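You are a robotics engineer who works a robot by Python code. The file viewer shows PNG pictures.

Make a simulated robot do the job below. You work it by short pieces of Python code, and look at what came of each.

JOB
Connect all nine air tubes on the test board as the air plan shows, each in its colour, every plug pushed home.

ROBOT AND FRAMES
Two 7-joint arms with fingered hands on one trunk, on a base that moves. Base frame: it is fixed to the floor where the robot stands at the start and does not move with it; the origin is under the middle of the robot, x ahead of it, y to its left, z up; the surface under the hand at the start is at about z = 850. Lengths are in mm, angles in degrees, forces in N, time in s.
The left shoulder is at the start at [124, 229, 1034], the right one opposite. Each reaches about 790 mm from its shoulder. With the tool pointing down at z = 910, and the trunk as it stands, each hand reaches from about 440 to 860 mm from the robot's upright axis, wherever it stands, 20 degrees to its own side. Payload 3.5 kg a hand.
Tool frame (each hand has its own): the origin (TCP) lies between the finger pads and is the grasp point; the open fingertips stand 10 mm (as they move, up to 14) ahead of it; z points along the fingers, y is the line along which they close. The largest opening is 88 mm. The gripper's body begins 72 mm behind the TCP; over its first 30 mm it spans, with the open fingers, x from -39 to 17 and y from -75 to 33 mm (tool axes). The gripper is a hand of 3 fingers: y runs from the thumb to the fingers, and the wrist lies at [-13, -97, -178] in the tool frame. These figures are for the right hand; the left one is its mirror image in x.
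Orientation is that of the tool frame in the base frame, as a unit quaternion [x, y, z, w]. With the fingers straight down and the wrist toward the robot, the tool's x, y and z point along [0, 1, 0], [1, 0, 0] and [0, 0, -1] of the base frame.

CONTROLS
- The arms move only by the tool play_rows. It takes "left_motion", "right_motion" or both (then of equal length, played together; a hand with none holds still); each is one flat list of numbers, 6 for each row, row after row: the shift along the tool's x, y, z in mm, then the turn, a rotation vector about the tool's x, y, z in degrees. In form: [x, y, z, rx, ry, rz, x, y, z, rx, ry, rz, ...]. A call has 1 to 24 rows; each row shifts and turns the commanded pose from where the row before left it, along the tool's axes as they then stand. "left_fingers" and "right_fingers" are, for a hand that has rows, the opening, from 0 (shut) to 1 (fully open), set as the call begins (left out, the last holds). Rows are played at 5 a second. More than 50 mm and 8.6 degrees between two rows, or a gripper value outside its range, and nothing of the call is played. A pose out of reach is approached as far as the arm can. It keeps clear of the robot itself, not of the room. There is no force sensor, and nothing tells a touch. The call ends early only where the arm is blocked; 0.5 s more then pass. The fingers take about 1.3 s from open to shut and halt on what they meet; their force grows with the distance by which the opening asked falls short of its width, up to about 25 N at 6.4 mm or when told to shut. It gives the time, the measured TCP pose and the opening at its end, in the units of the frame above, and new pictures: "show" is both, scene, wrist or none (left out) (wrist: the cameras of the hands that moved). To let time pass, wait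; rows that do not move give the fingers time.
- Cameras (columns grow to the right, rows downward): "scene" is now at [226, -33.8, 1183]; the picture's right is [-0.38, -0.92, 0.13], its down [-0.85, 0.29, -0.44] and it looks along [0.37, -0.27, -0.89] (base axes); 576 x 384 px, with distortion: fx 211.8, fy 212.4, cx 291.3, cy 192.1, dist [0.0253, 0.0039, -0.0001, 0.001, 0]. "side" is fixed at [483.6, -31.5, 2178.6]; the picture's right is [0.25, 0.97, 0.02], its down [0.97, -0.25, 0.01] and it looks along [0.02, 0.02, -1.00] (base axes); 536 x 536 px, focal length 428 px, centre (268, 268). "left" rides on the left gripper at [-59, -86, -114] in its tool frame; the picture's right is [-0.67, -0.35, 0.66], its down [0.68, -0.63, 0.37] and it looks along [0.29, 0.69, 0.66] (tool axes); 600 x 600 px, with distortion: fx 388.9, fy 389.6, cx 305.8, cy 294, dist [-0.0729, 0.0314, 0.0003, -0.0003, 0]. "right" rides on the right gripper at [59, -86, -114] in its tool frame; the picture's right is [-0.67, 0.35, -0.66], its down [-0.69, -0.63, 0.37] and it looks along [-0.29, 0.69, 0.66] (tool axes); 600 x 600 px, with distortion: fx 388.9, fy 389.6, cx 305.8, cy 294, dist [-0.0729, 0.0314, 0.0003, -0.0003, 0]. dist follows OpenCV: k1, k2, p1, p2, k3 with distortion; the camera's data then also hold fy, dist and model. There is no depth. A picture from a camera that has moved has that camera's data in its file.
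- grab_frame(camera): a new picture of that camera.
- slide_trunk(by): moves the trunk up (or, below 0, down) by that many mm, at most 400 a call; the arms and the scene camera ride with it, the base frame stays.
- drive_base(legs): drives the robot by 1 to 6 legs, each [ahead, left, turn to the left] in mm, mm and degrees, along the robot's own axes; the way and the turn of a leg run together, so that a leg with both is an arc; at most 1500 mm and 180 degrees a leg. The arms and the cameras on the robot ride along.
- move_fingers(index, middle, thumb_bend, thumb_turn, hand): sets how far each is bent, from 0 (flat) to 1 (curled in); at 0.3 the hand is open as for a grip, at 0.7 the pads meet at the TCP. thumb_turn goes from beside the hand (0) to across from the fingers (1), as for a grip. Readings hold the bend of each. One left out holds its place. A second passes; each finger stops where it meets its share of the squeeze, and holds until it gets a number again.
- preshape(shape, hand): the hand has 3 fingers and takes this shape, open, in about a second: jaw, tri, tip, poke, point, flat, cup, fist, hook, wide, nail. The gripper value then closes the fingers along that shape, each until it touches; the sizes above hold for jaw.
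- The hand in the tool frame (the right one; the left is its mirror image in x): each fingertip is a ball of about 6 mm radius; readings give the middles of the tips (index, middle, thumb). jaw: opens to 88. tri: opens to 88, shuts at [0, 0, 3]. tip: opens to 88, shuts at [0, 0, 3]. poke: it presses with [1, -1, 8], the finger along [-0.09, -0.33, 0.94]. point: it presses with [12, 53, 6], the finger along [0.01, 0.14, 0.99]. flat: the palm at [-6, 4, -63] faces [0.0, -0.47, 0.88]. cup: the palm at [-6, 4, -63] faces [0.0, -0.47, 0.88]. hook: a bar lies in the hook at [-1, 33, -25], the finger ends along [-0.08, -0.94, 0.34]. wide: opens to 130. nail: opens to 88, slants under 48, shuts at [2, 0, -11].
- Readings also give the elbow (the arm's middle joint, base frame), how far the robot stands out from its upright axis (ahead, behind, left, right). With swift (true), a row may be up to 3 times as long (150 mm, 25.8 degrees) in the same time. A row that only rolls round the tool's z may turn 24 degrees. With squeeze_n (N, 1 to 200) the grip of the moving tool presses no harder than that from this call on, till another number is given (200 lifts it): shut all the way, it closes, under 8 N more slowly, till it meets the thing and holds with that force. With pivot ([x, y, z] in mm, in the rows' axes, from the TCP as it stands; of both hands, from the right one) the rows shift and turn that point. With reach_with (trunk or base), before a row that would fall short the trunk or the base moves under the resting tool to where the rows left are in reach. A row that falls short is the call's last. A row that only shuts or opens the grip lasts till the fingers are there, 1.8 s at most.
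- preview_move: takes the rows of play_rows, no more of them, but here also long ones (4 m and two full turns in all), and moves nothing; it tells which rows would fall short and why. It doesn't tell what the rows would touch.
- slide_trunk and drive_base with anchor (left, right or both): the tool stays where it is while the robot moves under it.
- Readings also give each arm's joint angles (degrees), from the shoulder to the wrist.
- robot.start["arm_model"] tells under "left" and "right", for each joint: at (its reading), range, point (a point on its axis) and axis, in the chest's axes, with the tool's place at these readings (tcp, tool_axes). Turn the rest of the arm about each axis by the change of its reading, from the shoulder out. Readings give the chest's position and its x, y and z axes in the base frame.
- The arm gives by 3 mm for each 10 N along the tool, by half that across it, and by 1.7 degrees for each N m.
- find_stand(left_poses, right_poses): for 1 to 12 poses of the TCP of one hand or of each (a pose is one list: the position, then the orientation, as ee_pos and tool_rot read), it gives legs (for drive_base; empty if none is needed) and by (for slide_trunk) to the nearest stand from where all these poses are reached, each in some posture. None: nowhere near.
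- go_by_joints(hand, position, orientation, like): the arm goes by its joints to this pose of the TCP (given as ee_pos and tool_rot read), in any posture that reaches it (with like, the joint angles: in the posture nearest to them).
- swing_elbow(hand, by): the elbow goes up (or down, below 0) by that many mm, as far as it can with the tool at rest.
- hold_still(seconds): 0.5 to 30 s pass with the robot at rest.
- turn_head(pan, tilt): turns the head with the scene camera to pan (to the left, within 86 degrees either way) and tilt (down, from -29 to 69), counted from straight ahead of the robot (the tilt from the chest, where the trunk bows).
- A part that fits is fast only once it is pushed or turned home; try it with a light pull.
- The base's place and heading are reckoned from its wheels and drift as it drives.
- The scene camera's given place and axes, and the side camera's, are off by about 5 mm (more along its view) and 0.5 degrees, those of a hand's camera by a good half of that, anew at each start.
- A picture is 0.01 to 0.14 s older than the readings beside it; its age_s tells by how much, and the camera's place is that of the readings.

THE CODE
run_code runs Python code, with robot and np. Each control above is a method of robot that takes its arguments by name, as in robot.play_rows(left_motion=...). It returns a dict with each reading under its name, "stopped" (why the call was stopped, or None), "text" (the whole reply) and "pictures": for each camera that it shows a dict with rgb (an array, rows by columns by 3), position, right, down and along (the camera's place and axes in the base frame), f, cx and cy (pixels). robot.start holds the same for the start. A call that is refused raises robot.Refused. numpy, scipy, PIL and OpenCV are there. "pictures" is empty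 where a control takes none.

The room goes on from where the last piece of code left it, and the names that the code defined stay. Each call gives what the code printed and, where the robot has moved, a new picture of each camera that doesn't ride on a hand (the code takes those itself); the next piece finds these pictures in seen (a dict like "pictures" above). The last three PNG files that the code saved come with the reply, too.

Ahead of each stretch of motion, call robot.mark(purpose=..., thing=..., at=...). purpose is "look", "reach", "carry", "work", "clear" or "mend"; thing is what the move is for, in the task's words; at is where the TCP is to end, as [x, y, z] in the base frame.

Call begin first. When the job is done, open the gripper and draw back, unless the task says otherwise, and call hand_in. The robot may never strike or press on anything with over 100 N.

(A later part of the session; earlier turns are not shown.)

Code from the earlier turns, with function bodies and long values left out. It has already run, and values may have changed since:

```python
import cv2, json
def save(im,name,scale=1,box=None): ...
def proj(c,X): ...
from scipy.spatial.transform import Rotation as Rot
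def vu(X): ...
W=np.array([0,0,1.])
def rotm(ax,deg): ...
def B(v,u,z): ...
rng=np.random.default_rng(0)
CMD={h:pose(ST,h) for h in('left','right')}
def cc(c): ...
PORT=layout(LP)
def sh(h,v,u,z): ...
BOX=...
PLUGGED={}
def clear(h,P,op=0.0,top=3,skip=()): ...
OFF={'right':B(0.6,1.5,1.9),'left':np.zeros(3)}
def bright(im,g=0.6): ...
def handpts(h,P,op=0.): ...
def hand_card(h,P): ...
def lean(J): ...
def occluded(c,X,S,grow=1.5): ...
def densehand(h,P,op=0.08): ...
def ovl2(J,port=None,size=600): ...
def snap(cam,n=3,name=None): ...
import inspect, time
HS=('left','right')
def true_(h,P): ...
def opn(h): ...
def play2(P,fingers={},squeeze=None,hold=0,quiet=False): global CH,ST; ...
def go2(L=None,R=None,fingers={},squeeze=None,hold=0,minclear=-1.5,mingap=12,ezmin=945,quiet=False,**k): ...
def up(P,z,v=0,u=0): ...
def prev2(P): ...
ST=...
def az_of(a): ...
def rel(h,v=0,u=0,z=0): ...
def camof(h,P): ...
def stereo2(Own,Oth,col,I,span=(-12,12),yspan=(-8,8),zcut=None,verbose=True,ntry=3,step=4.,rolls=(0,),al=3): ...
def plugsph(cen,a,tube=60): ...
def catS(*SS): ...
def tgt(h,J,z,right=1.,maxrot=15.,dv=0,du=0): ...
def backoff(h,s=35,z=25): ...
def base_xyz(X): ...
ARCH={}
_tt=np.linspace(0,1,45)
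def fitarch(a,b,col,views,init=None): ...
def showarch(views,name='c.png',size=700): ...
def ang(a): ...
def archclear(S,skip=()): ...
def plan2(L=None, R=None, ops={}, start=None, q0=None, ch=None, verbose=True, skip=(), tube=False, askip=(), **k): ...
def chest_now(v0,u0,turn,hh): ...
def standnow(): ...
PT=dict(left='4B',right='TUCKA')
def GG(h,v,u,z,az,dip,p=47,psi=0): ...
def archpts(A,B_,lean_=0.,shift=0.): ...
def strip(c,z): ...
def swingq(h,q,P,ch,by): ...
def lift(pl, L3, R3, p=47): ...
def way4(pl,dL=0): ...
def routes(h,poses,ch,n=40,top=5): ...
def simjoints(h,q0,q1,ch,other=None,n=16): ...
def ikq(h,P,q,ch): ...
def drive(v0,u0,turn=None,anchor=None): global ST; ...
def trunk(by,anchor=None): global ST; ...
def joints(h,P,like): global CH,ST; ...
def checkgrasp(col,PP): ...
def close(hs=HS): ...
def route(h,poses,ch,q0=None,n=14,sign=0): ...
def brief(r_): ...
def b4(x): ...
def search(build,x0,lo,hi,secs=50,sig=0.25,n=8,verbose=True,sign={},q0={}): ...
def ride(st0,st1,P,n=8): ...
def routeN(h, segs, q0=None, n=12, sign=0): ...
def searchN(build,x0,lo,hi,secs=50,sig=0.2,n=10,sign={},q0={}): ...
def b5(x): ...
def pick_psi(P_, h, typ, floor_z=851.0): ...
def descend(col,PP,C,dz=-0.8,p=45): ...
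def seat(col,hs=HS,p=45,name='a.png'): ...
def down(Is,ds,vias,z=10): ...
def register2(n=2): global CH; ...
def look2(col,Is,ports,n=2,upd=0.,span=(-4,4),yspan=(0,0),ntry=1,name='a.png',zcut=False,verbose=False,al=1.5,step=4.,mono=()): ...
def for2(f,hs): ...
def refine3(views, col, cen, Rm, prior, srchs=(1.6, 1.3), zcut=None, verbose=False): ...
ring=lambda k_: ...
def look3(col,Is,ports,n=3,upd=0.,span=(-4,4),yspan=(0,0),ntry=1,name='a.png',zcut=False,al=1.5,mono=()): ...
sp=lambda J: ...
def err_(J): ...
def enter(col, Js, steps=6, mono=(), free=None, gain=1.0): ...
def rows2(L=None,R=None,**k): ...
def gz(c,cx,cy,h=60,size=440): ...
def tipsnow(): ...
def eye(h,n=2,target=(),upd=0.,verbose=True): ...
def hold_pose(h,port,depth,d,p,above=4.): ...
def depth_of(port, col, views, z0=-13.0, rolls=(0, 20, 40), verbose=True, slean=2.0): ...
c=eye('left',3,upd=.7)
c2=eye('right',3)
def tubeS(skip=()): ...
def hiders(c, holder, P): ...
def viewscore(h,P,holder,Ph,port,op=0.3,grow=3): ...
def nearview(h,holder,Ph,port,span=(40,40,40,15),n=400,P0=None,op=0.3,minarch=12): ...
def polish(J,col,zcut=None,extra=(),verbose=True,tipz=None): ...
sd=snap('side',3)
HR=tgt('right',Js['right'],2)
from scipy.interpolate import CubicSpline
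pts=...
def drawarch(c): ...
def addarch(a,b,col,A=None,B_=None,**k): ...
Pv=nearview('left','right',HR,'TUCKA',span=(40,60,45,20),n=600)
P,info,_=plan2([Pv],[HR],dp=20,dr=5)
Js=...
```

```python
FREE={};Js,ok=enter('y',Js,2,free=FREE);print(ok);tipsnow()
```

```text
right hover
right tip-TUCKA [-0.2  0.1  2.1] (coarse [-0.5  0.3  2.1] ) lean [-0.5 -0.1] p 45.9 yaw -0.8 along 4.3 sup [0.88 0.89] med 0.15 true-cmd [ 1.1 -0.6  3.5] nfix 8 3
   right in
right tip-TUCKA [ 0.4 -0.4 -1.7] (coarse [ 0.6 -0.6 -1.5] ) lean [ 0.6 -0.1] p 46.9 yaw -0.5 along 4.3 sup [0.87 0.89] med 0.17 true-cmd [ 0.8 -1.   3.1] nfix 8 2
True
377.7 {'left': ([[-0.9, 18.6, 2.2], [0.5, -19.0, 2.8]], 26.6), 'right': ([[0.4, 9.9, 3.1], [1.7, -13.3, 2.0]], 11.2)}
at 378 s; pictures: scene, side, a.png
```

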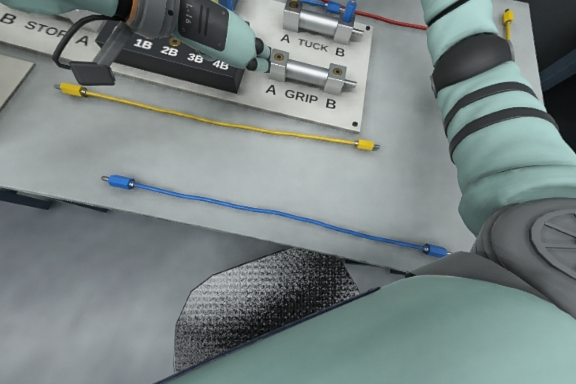

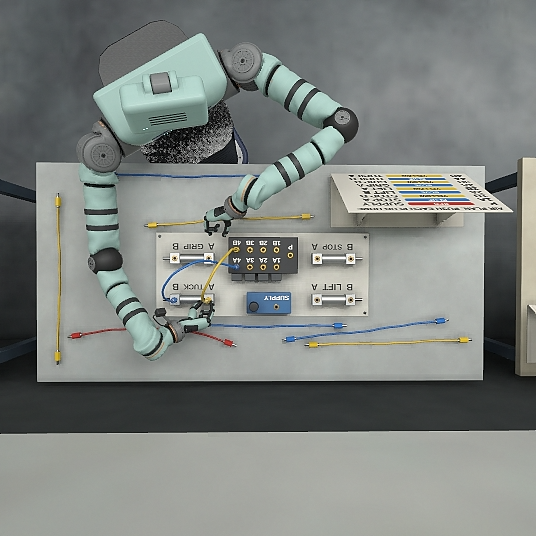

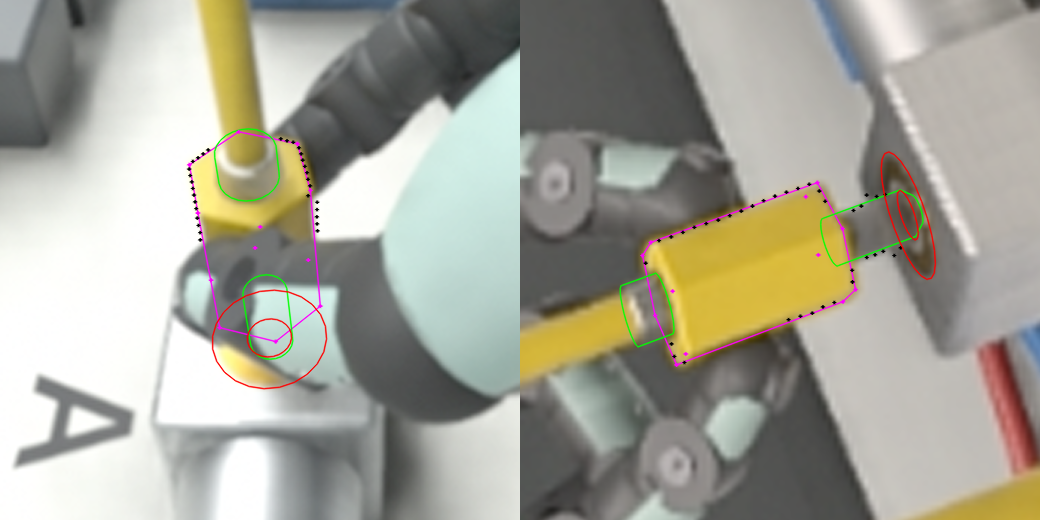

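```python
import inspect, time
out=[]
for k,v in list(globals().items()):
    if inspect.isfunction(v):
        a=v.__code__.co_varnames[:v.__code__.co_argcount]
        d=v.__defaults__ or ()
        nd=len(a)-len(d)
        s=[]
        for i,n in enumerate(a):
            if i>=nd:
                r=repr(d[i-nd]); 
                s.append(n+'='+(r if len(r)<18 else '..'))
            else: s.append(n)
        out.append(k+'('+','.join(s)+')')
print('; '.join(out))
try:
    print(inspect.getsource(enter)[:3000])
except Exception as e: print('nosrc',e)
```

```text
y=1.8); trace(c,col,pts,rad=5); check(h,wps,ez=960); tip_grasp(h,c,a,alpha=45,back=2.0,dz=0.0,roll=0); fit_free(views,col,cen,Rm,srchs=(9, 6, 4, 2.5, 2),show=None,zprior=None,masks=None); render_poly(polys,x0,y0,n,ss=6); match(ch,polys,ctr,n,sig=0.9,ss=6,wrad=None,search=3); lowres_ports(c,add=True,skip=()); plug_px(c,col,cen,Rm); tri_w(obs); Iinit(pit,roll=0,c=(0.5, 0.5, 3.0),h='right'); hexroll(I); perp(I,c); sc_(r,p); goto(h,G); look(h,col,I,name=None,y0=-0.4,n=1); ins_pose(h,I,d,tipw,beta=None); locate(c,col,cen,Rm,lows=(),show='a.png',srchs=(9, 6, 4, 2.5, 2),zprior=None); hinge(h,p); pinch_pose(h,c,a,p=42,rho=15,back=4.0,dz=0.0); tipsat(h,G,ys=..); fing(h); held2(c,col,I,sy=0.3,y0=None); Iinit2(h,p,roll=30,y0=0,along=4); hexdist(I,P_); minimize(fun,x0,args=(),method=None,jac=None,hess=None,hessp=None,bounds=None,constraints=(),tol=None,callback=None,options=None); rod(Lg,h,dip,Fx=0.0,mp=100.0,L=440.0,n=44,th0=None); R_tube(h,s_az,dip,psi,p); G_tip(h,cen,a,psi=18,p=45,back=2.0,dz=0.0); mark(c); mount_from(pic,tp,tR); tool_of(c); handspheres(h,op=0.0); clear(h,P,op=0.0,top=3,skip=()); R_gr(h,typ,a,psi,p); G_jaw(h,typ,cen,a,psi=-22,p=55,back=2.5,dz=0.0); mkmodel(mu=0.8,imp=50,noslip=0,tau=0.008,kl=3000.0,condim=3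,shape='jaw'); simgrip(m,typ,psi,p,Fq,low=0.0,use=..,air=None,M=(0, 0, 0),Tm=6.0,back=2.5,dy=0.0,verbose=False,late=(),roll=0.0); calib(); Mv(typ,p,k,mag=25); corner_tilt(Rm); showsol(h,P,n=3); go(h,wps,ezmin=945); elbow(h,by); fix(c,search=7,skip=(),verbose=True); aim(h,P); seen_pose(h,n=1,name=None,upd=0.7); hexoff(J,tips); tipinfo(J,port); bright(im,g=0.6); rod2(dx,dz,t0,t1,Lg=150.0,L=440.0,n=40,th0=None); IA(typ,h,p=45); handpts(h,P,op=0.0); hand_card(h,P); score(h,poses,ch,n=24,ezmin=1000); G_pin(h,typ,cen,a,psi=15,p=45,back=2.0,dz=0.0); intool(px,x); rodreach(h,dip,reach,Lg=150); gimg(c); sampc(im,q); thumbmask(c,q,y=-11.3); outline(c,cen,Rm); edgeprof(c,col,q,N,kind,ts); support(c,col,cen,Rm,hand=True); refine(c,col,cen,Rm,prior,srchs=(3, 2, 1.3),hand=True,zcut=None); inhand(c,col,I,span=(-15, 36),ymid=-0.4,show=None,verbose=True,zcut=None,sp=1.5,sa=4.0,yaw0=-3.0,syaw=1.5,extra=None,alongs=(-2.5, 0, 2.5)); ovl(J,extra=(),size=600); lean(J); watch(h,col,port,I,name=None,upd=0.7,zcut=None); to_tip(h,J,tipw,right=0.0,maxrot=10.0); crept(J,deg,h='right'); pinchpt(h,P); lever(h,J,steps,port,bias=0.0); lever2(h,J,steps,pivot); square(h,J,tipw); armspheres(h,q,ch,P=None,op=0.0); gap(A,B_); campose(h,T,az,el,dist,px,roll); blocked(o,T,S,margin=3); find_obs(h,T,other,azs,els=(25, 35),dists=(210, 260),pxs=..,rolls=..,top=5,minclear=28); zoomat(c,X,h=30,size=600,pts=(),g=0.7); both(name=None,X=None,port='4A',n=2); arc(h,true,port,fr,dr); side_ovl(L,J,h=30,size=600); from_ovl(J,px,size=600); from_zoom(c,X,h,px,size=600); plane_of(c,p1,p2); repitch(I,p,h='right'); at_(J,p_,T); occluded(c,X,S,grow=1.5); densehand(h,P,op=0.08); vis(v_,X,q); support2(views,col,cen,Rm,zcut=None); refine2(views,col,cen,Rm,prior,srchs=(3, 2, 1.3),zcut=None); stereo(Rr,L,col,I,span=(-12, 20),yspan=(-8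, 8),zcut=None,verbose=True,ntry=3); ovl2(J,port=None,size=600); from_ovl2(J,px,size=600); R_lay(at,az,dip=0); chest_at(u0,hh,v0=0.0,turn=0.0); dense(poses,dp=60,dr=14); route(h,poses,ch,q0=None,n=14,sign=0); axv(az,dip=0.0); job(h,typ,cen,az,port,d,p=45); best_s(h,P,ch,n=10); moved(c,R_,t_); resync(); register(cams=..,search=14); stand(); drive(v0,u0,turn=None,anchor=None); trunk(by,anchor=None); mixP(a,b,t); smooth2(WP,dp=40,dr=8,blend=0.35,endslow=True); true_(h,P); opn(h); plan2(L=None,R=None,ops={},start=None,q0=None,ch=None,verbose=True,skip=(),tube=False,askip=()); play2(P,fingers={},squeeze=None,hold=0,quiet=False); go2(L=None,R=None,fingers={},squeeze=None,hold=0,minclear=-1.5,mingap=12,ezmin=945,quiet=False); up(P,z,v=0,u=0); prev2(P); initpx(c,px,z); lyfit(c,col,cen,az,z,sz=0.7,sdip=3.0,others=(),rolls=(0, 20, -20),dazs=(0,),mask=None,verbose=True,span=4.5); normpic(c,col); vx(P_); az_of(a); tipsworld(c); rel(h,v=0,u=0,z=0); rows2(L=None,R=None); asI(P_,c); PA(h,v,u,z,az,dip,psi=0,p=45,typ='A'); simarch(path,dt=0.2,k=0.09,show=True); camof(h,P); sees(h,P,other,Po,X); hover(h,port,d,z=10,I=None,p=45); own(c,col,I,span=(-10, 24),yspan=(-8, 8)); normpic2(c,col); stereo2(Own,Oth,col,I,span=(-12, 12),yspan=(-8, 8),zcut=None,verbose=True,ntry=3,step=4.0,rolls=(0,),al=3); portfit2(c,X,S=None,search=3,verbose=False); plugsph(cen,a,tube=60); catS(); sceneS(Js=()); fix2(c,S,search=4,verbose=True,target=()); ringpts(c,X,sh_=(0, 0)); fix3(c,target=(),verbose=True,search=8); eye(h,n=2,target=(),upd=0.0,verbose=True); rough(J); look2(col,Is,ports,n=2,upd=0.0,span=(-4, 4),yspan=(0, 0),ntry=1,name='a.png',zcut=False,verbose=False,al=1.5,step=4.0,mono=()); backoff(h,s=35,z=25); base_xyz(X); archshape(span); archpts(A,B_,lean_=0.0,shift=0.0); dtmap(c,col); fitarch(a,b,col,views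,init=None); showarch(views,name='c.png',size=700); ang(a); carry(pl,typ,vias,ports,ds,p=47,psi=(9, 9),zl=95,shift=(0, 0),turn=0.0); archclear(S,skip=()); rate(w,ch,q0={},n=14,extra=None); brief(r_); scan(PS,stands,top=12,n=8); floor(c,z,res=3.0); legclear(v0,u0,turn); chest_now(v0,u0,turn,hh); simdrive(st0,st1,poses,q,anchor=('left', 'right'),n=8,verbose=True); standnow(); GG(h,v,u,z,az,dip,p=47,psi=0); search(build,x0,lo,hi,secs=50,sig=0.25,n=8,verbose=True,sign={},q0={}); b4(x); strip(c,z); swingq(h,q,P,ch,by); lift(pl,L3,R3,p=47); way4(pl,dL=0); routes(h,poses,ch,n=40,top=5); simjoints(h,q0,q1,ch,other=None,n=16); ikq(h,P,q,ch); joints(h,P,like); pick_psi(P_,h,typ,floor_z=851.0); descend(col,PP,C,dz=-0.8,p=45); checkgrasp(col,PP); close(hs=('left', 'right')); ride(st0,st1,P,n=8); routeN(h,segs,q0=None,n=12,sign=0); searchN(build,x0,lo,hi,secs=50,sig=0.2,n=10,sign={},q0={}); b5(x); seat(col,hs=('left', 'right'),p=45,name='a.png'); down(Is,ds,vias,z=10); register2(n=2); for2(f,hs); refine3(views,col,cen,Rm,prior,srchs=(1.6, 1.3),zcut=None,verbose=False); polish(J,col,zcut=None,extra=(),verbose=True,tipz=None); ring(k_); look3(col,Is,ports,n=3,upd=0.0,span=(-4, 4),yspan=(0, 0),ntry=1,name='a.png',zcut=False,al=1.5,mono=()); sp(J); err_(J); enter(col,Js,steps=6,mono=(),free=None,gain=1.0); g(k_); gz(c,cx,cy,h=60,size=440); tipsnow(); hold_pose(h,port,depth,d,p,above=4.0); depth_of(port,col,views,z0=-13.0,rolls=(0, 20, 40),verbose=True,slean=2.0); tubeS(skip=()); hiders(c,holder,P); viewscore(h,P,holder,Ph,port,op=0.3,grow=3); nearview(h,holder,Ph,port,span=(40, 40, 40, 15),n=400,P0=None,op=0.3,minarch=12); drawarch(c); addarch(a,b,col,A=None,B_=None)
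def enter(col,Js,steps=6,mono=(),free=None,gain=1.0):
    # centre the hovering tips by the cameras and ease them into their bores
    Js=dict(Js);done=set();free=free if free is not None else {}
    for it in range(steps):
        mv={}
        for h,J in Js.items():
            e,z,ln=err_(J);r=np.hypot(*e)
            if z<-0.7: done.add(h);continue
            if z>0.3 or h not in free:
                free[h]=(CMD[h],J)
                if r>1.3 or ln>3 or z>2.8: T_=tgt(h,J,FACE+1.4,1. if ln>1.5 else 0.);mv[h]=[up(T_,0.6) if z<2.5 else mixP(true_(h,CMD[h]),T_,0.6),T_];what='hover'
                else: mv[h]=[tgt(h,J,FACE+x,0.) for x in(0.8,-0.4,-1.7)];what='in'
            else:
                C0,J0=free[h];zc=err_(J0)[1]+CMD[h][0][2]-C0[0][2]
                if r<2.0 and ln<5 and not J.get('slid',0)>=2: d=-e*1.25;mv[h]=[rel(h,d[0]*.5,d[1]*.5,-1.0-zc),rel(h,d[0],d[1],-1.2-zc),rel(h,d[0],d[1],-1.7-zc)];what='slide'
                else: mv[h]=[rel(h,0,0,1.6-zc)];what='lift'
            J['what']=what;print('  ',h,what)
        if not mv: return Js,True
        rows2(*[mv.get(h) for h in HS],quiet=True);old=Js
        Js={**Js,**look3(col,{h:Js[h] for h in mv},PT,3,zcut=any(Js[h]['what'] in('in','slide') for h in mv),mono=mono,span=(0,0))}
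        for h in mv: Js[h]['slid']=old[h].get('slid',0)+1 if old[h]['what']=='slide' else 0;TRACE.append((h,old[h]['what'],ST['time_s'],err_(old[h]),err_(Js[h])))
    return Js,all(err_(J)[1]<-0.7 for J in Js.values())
at 378 s; pictures: none, as the robot has not moved
```

```python
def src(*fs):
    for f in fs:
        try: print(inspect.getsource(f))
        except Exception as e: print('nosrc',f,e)
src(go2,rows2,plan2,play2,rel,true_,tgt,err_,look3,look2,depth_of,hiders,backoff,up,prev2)
```

```text
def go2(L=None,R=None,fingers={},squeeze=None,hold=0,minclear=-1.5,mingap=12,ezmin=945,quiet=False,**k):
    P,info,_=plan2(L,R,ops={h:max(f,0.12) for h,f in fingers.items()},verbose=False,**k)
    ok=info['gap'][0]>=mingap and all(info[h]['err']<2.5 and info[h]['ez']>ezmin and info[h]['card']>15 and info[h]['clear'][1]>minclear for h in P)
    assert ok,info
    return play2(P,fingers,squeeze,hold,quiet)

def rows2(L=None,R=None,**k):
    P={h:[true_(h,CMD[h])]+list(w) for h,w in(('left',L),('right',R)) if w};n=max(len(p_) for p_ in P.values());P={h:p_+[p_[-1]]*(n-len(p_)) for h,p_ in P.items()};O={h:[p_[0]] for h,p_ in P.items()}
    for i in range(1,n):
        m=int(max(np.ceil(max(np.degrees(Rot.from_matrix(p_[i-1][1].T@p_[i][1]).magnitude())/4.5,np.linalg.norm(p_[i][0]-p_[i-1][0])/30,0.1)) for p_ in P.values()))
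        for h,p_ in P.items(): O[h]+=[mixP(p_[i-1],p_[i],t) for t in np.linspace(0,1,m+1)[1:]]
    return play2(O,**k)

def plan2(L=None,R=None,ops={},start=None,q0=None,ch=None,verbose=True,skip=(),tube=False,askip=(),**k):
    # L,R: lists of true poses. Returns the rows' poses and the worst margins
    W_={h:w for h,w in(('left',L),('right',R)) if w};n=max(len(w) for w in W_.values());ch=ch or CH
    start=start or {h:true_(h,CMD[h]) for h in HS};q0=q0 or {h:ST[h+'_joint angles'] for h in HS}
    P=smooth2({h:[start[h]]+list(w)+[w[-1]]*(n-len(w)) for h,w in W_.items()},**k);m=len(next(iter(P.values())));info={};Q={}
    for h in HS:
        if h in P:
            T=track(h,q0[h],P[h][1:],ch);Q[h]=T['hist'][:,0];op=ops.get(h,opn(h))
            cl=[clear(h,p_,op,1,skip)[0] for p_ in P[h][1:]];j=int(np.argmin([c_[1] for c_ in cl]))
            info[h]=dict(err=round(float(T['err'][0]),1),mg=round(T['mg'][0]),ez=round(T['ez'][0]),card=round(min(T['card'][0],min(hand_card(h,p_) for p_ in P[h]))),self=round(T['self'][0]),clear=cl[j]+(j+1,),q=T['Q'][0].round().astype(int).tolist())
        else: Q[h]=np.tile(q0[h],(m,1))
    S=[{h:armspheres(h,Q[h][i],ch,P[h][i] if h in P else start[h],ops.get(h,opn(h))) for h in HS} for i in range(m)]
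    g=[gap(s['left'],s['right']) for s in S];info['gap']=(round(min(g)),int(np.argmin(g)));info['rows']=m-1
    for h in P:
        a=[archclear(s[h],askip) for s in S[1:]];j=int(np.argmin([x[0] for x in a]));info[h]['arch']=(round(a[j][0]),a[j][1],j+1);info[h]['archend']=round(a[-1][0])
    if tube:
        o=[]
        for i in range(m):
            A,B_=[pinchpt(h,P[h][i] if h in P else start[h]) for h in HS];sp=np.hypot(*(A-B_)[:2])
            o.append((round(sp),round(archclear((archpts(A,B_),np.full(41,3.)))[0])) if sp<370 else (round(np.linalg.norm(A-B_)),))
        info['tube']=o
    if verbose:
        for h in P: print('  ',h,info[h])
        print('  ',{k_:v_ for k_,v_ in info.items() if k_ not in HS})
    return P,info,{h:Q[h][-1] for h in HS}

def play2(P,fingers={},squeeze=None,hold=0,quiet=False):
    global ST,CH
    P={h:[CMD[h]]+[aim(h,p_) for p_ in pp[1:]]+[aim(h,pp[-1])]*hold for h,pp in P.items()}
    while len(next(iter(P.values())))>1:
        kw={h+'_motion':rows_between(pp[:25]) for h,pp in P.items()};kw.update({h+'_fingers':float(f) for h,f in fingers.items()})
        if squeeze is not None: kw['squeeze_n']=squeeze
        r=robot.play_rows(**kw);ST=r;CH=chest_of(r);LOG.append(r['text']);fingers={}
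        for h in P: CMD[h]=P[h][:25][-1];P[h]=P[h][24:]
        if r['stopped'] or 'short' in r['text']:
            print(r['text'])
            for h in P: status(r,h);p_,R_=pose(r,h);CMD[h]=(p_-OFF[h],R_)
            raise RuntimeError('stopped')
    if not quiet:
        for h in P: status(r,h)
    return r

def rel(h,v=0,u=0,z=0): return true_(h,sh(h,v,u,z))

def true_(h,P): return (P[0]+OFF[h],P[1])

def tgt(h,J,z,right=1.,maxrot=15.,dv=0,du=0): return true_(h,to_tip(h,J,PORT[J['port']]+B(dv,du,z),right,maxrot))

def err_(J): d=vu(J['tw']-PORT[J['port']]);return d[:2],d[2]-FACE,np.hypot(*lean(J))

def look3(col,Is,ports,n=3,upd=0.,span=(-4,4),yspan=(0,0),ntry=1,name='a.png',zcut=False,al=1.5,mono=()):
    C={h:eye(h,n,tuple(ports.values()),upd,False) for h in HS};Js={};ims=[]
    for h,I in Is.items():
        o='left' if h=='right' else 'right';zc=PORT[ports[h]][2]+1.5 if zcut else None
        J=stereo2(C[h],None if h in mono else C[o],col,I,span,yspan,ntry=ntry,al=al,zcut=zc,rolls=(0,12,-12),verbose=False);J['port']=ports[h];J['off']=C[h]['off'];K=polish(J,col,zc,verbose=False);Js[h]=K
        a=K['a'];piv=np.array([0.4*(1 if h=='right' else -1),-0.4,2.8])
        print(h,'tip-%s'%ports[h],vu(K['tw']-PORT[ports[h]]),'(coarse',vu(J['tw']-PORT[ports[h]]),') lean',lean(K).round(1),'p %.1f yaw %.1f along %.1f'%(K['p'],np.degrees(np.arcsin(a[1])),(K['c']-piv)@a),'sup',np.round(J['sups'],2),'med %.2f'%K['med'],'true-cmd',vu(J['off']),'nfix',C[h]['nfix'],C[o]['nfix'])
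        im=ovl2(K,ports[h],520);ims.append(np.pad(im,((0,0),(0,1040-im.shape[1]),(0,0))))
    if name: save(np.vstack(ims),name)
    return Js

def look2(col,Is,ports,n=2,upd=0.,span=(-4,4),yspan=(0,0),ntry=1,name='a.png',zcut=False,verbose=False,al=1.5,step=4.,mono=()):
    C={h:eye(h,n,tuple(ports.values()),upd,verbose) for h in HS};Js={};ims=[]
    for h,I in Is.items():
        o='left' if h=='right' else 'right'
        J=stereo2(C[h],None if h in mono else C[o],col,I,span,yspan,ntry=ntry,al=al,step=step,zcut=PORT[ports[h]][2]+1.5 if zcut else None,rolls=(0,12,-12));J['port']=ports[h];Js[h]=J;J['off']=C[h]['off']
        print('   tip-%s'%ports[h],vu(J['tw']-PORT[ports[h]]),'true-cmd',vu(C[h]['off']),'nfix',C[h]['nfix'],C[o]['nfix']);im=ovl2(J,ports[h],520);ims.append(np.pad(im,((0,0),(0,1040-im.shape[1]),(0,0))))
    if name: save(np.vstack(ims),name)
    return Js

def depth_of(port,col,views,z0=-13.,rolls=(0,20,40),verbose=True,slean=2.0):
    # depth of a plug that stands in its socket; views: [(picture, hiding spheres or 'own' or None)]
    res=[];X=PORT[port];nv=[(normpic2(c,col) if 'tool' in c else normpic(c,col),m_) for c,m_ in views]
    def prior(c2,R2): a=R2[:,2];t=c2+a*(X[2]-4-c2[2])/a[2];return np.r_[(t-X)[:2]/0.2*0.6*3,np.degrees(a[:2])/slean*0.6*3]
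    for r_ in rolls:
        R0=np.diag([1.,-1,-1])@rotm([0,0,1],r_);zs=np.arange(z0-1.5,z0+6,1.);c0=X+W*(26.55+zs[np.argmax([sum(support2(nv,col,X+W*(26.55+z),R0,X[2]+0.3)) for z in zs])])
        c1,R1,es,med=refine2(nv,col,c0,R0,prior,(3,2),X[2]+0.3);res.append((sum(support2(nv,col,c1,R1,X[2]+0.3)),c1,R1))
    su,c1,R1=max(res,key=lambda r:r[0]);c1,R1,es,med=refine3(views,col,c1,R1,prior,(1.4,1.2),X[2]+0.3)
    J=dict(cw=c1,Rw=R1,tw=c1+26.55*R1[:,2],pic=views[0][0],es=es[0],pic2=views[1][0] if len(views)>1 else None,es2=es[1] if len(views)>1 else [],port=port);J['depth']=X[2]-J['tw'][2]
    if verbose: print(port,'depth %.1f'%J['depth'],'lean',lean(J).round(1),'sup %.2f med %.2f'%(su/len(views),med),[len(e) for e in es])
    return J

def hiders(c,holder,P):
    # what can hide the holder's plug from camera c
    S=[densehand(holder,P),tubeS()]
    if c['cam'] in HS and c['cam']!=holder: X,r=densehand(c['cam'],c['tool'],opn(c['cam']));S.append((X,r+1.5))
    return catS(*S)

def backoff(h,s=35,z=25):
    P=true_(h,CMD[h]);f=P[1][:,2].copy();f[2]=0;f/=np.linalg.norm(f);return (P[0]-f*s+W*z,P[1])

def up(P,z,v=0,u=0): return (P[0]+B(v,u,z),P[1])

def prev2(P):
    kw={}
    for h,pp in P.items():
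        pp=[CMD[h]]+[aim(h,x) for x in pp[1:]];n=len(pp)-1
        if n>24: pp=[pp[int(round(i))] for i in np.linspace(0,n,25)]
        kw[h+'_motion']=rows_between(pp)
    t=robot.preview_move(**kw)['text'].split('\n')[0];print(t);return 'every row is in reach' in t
at 378 s; pictures: none, as the robot has not moved
```

```python
Js=look3('y',{'right':Js['right']},PT,3,zcut=True,span=(0,0))
print(err_(Js['right']), vu(CMD['right'][0]), vu(OFF['right']), ST['right_grip_width'])
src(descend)
```

```text
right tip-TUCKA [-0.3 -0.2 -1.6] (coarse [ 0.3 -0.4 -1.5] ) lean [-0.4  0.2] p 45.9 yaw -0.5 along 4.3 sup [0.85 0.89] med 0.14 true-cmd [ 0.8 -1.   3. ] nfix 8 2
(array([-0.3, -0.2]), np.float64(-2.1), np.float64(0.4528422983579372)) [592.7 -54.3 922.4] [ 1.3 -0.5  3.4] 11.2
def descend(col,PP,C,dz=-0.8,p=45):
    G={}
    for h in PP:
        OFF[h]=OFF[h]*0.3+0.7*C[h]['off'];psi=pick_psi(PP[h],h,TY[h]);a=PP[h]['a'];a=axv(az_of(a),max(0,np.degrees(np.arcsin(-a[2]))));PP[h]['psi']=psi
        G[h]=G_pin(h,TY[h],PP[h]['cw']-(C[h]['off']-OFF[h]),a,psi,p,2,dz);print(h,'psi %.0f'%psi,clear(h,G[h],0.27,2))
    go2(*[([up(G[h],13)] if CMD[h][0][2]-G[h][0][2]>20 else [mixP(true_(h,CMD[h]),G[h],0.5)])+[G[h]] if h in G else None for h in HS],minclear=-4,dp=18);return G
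at 378 s; pictures: a.png
```

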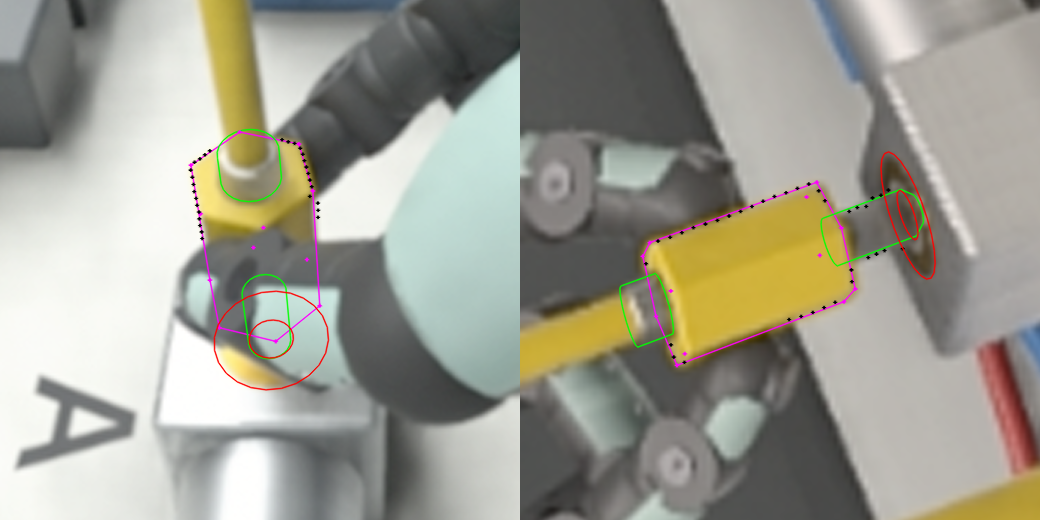

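```python
robot.mark(purpose="work",thing="yellow plug into TUCK A",at=base_xyz(sh('right',0,0,-20.5)[0]))
Z0=CMD['right'][0][2]
rows2(None,[rel('right',0.1,0.1,-z) for z in(3.5,7,10.5,14,17.5,20.5)],squeeze=25,fingers={'right':0})
Js=look3('y',{'right':Js['right']},PT,3,zcut=True,span=(-8,4))
print(ST['right_fingertips'])
```

```text
right vu [593.  -53.1 910.1] meas-cmd(vu) [0.3 1.2 8.2] rot [-0.2  0.2 -0.2] w 8.0 q [  75   48  -16   60  141 -111   32] elbow [ 466.7 -352.   931.4] t 379.5 stopped: None
right tip-TUCKA [ -1.9   0.9 -13.8] (coarse [ -2.6   1.3 -13.7] ) lean [-2.9 -1. ] p 44.1 yaw -2.9 along 2.4 sup [0.77 0.71] med 0.18 true-cmd [ 1.  -0.4  9.3] nfix 7 2
[[1.6, 8.7, 3.0], [-6.8, -2.2, -49.3], [2.9, -10.9, 1.9]]
at 379 s; pictures: scene, side, a.png
```

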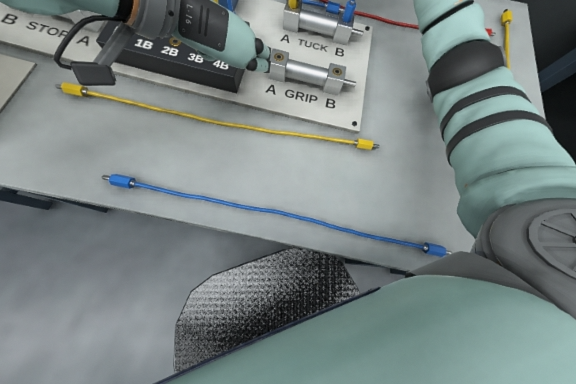

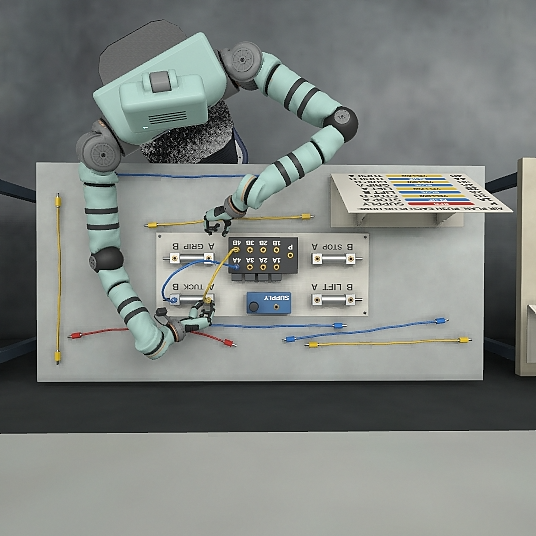

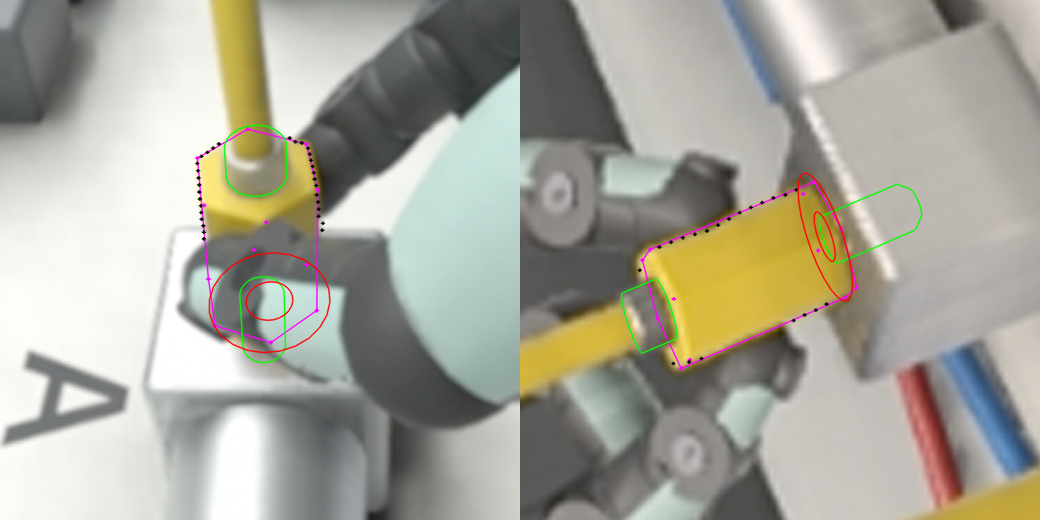

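```python
robot.mark(purpose="work",thing="light pull on the yellow plug in TUCK A",at=base_xyz(sh('right',0,0,9)[0]))
rows2(None,[rel('right',0,0,z) for z in(5,9)])
cl=eye('left',3,('TUCKA',));cr=eye('right',3,('TUCKA',))
J=depth_of('TUCKA','y',[(cl,hiders(cl,'right',cr['tool']))])
save(ovl2(J,'TUCKA',520),'a.png')
```

```text
right vu [593.9 -53.9 912.8] meas-cmd(vu) [1.1 0.4 1.9] rot [-0.1  0.1  0.2] w 7.4 q [  76   48  -16   62  141 -111   33] elbow [ 469.3 -352.8  931.5] t 380.4 stopped: None
left fix by GRIPA GRIPB true-cmd [ 0.3 -2.1  2.7]
right fix by 1A 1B 2A 3A 3B P STOPA GRIPA true-cmd [ 1.2 -0.9  3.2]
TUCKA depth 13.3 lean [-0.3 -0.9] sup 0.86 med 0.12 [24]
at 380 s; pictures: scene, side, a.png
```

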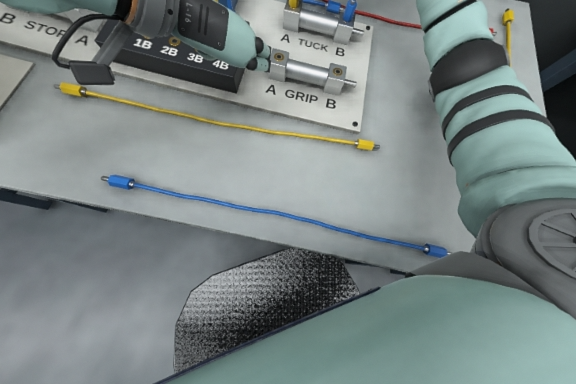

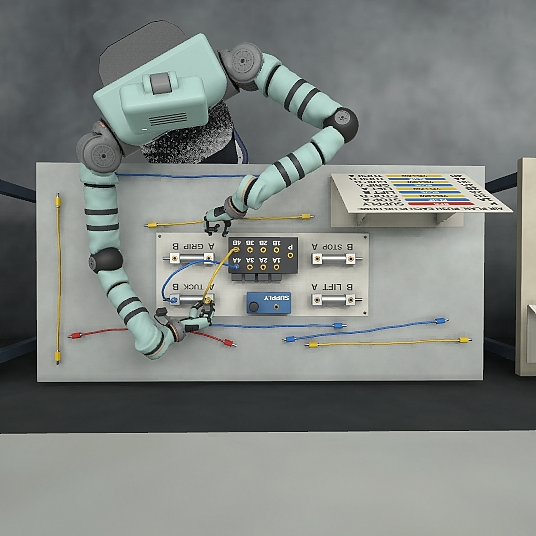

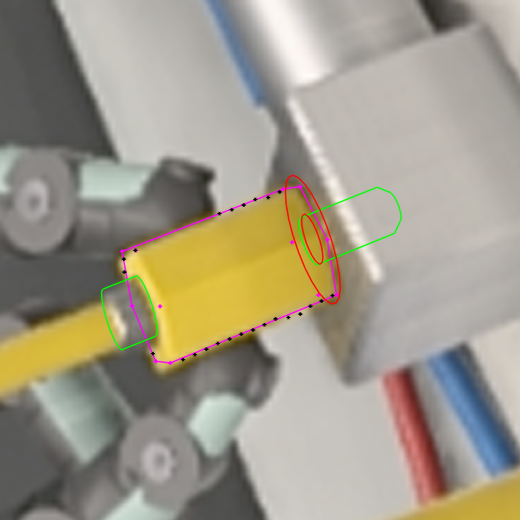

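```python
rows2(None,[rel('right',0,0,2.2)])
cl=eye('left',3,('TUCKA',));cr=eye('right',3,('TUCKA',))
J=depth_of('TUCKA','y',[(cl,hiders(cl,'right',cr['tool']))])
save(ovl2(J,'TUCKA',520),'a.png')
print(J['depth'])
print(BOX)
```

```text
right vu [593.9 -53.5 914.6] meas-cmd(vu) [1.1 0.8 1.5] rot [0.  0.1 0.3] w 9.2 q [  76   48  -16   61  141 -111   33] elbow [ 468.6 -354.   934.3] t 381.1 stopped: None
left fix by GRIPA GRIPB true-cmd [ 0.3 -2.5  2.9]
right fix by 1A 1B 2A 3A 3B P GRIPA true-cmd [ 0.8 -0.4  2.2]
TUCKA depth 13.1 lean [0.4 1. ] sup 0.88 med 0.43 [27]
13.079863886606518
{'table': (175, 845, -590, 795, 851), 'board': (386, 642, -220, 440, 861.3), 'manifold': (401, 508, 7, 213, 896.5), 'supply': (568, 636, 60, 192, 900), 'knob': (595, 627, 66, 98, 921), 'grip': (449, 479, -195, -39, 894.6), 'tuck': (574, 604, -195, -39, 894.6), 'stop': (449, 479, 258, 415, 894.6), 'lift': (574, 604, 258, 415, 894.6), 'coils': (508, 531, 14, 166, 887.0)}
at 381 s; pictures: scene, side, a.png
```

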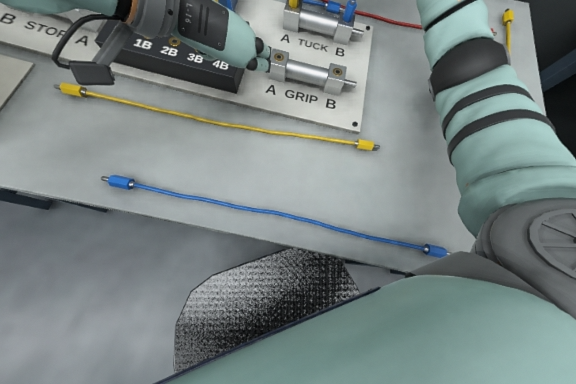

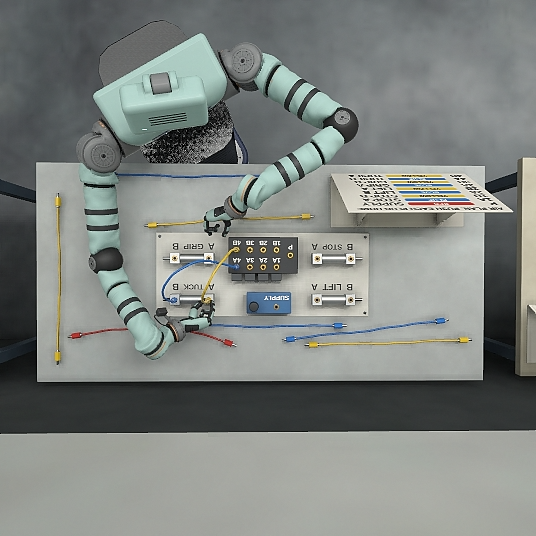

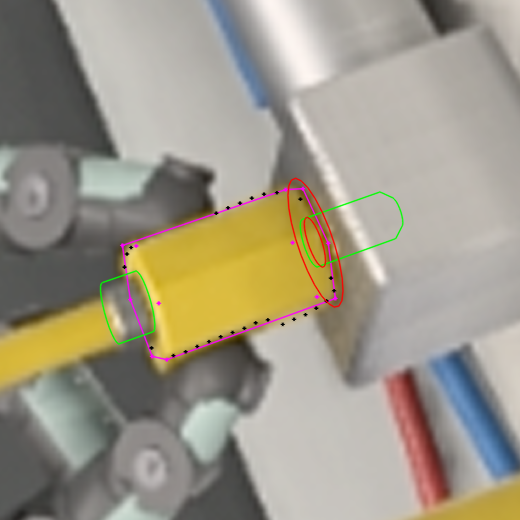

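```python
Pb=backoff('right',35,30)
print(clear('right',Pb,0.3), archclear(handpts('right',Pb,0.3),skip=('4B-TUCKA',)))
P,info,_=plan2(None,[Pb],ops={'right':0.3},askip=('4B-TUCKA',))
robot.mark(purpose="clear",thing="yellow plug in TUCK A",at=base_xyz(Pb[0]))
rows2(None,[rel('right',0,0,-1.2)],fingers={'right':0.3},hold=1)
PLUGGED['TUCKA']='y'
go2(None,[Pb],ezmin=900,minclear=-8)
cl=eye('left',3,('TUCKA',));cr=eye('right',3,('TUCKA',))
J=depth_of('TUCKA','y',[(cl,hiders(cl,'right',cr['tool'])),(cr,'own')])
save(ovl2(J,'TUCKA',520),'a.png')
save(np.hstack([cl['rgb'],cr['rgb']]),'b.png')
```

```text
[('thumb/tuck', 46.5), ('index/tuck', 51.2), ('thumb/plugTUCKB', 62.2)] (60.22383440133572, '4A-TUCKB')
   right {'err': 0.0, 'mg': 21, 'ez': 951, 'card': 476, 'self': 216, 'clear': ('thumb/tuck', 29.2, 1), 'q': [86, 46, -14, 43, 143, -123, 32], 'arch': (39, '4A-TUCKB', 1), 'archend': 48}
   {'gap': (186, 0), 'rows': 2}
right vu [593.1 -52.6 914.6] meas-cmd(vu) [0.4 1.6 2.7] rot [0.  0.1 0.3] w 18.5 q [  76   48  -16   61  141 -111   33] elbow [ 469.2 -351.3  933.7] t 382.1 stopped: None
right vu [625.7 -64.4 945.1] meas-cmd(vu) [-0.2  1.2  2. ] rot [ 0.1  0.  -0.1] w 26.5 q [  85   48  -18   45  145 -120   31] elbow [ 478.3 -328.4  976.9] t 383.1 stopped: None
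left fix by GRIPA GRIPB true-cmd [ 0.2 -2.   2.4]
right fix by 1B 2A 2B 3A 3B STOPA true-cmd [ 1.  -0.9  2.7]
TUCKA depth 13.8 lean [-1.3 -0.5] sup 0.61 med 0.23 [0, 48]
at 383 s; pictures: scene, side, a.png, b.png
```

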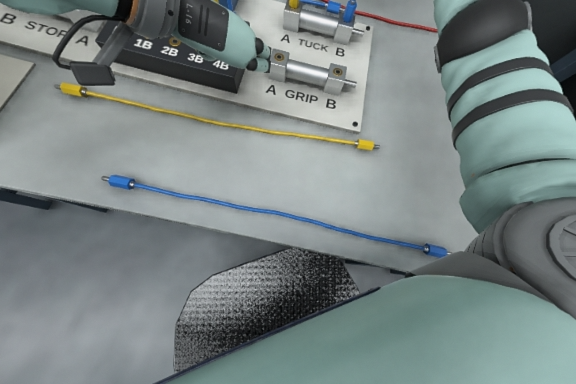

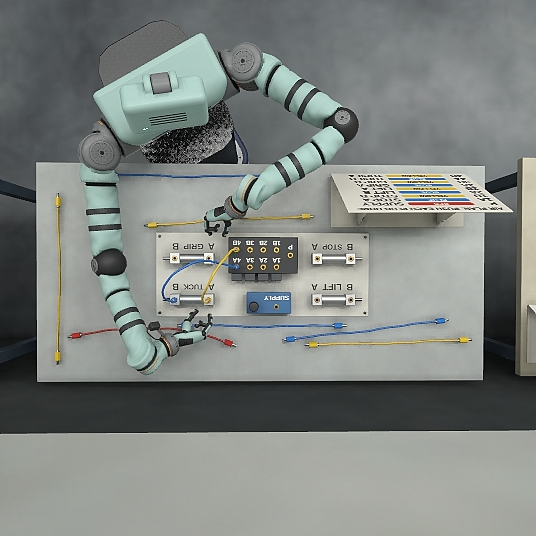

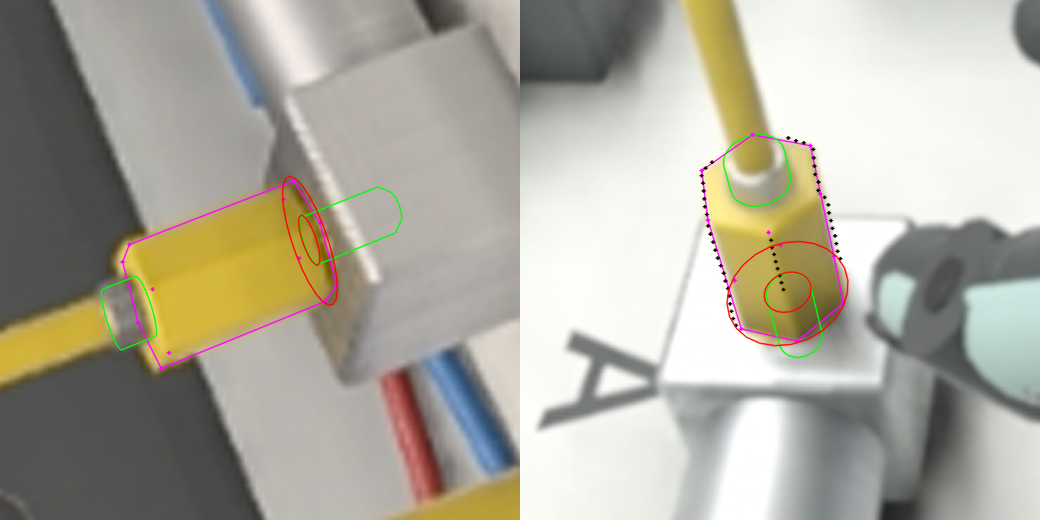

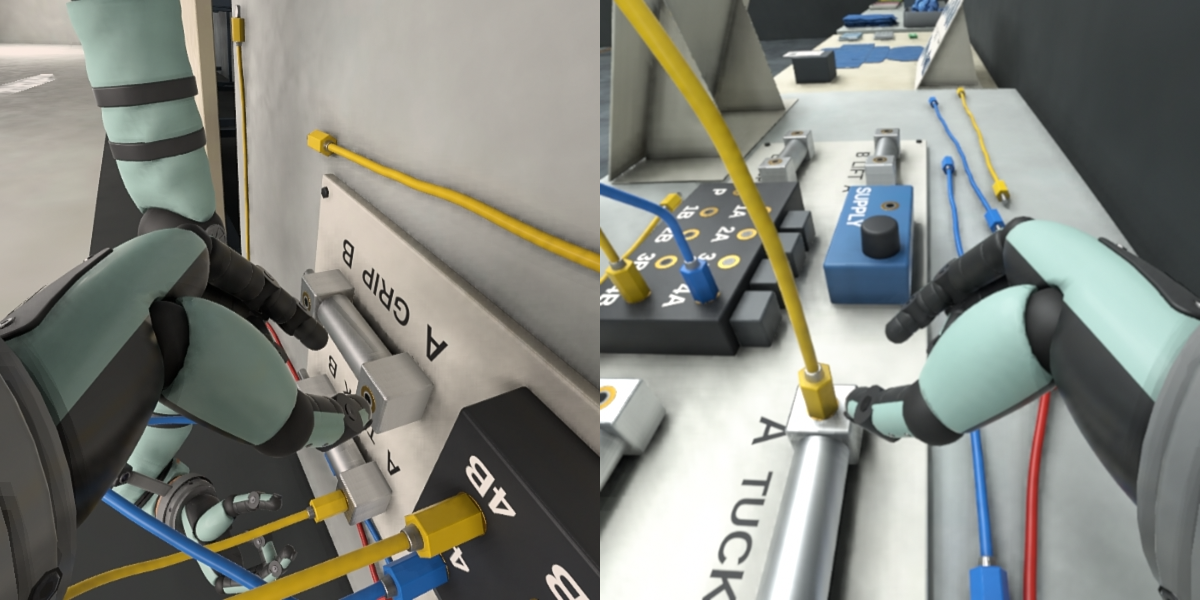

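```python
J=depth_of('4B','y',[(cl,'own'),(cr,'own')]);a1=ovl2(J,'4B',420)
J=depth_of('4B','y',[(cl,'own')])
J=depth_of('4A','b',[(cr,'own')]);a2=ovl2(J,'4A',420)
save(np.hstack([a1,a2]),'a.png')
sd=snap('side',3)
old={k:dict(v) for k,v in ARCH.items()}
addarch('4B','TUCKA','y')
X=fitarch('4B','TUCKA','y',[sd,cl,cr],init=ARCH['4B-TUCKA']['X'])
showarch([sd,cl,cr],'c.png',600)
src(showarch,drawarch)
```

```text
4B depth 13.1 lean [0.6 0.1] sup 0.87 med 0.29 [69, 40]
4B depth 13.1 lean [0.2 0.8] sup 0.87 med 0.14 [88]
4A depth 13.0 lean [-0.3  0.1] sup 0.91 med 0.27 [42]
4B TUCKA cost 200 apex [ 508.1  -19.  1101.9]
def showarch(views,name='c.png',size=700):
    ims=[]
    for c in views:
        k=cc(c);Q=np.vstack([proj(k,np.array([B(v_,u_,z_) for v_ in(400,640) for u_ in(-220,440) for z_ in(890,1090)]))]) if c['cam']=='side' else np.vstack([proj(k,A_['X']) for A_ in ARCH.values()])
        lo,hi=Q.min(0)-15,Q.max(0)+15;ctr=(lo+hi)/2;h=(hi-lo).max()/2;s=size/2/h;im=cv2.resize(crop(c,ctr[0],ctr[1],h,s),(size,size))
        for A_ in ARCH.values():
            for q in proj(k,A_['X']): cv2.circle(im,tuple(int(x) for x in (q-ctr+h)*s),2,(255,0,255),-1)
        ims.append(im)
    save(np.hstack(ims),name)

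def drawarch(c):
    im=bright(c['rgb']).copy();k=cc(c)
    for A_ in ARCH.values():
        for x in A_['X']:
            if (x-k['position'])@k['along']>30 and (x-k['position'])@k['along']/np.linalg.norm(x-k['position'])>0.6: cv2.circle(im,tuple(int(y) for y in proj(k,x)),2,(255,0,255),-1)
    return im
at 383 s; pictures: a.png, c.png
```

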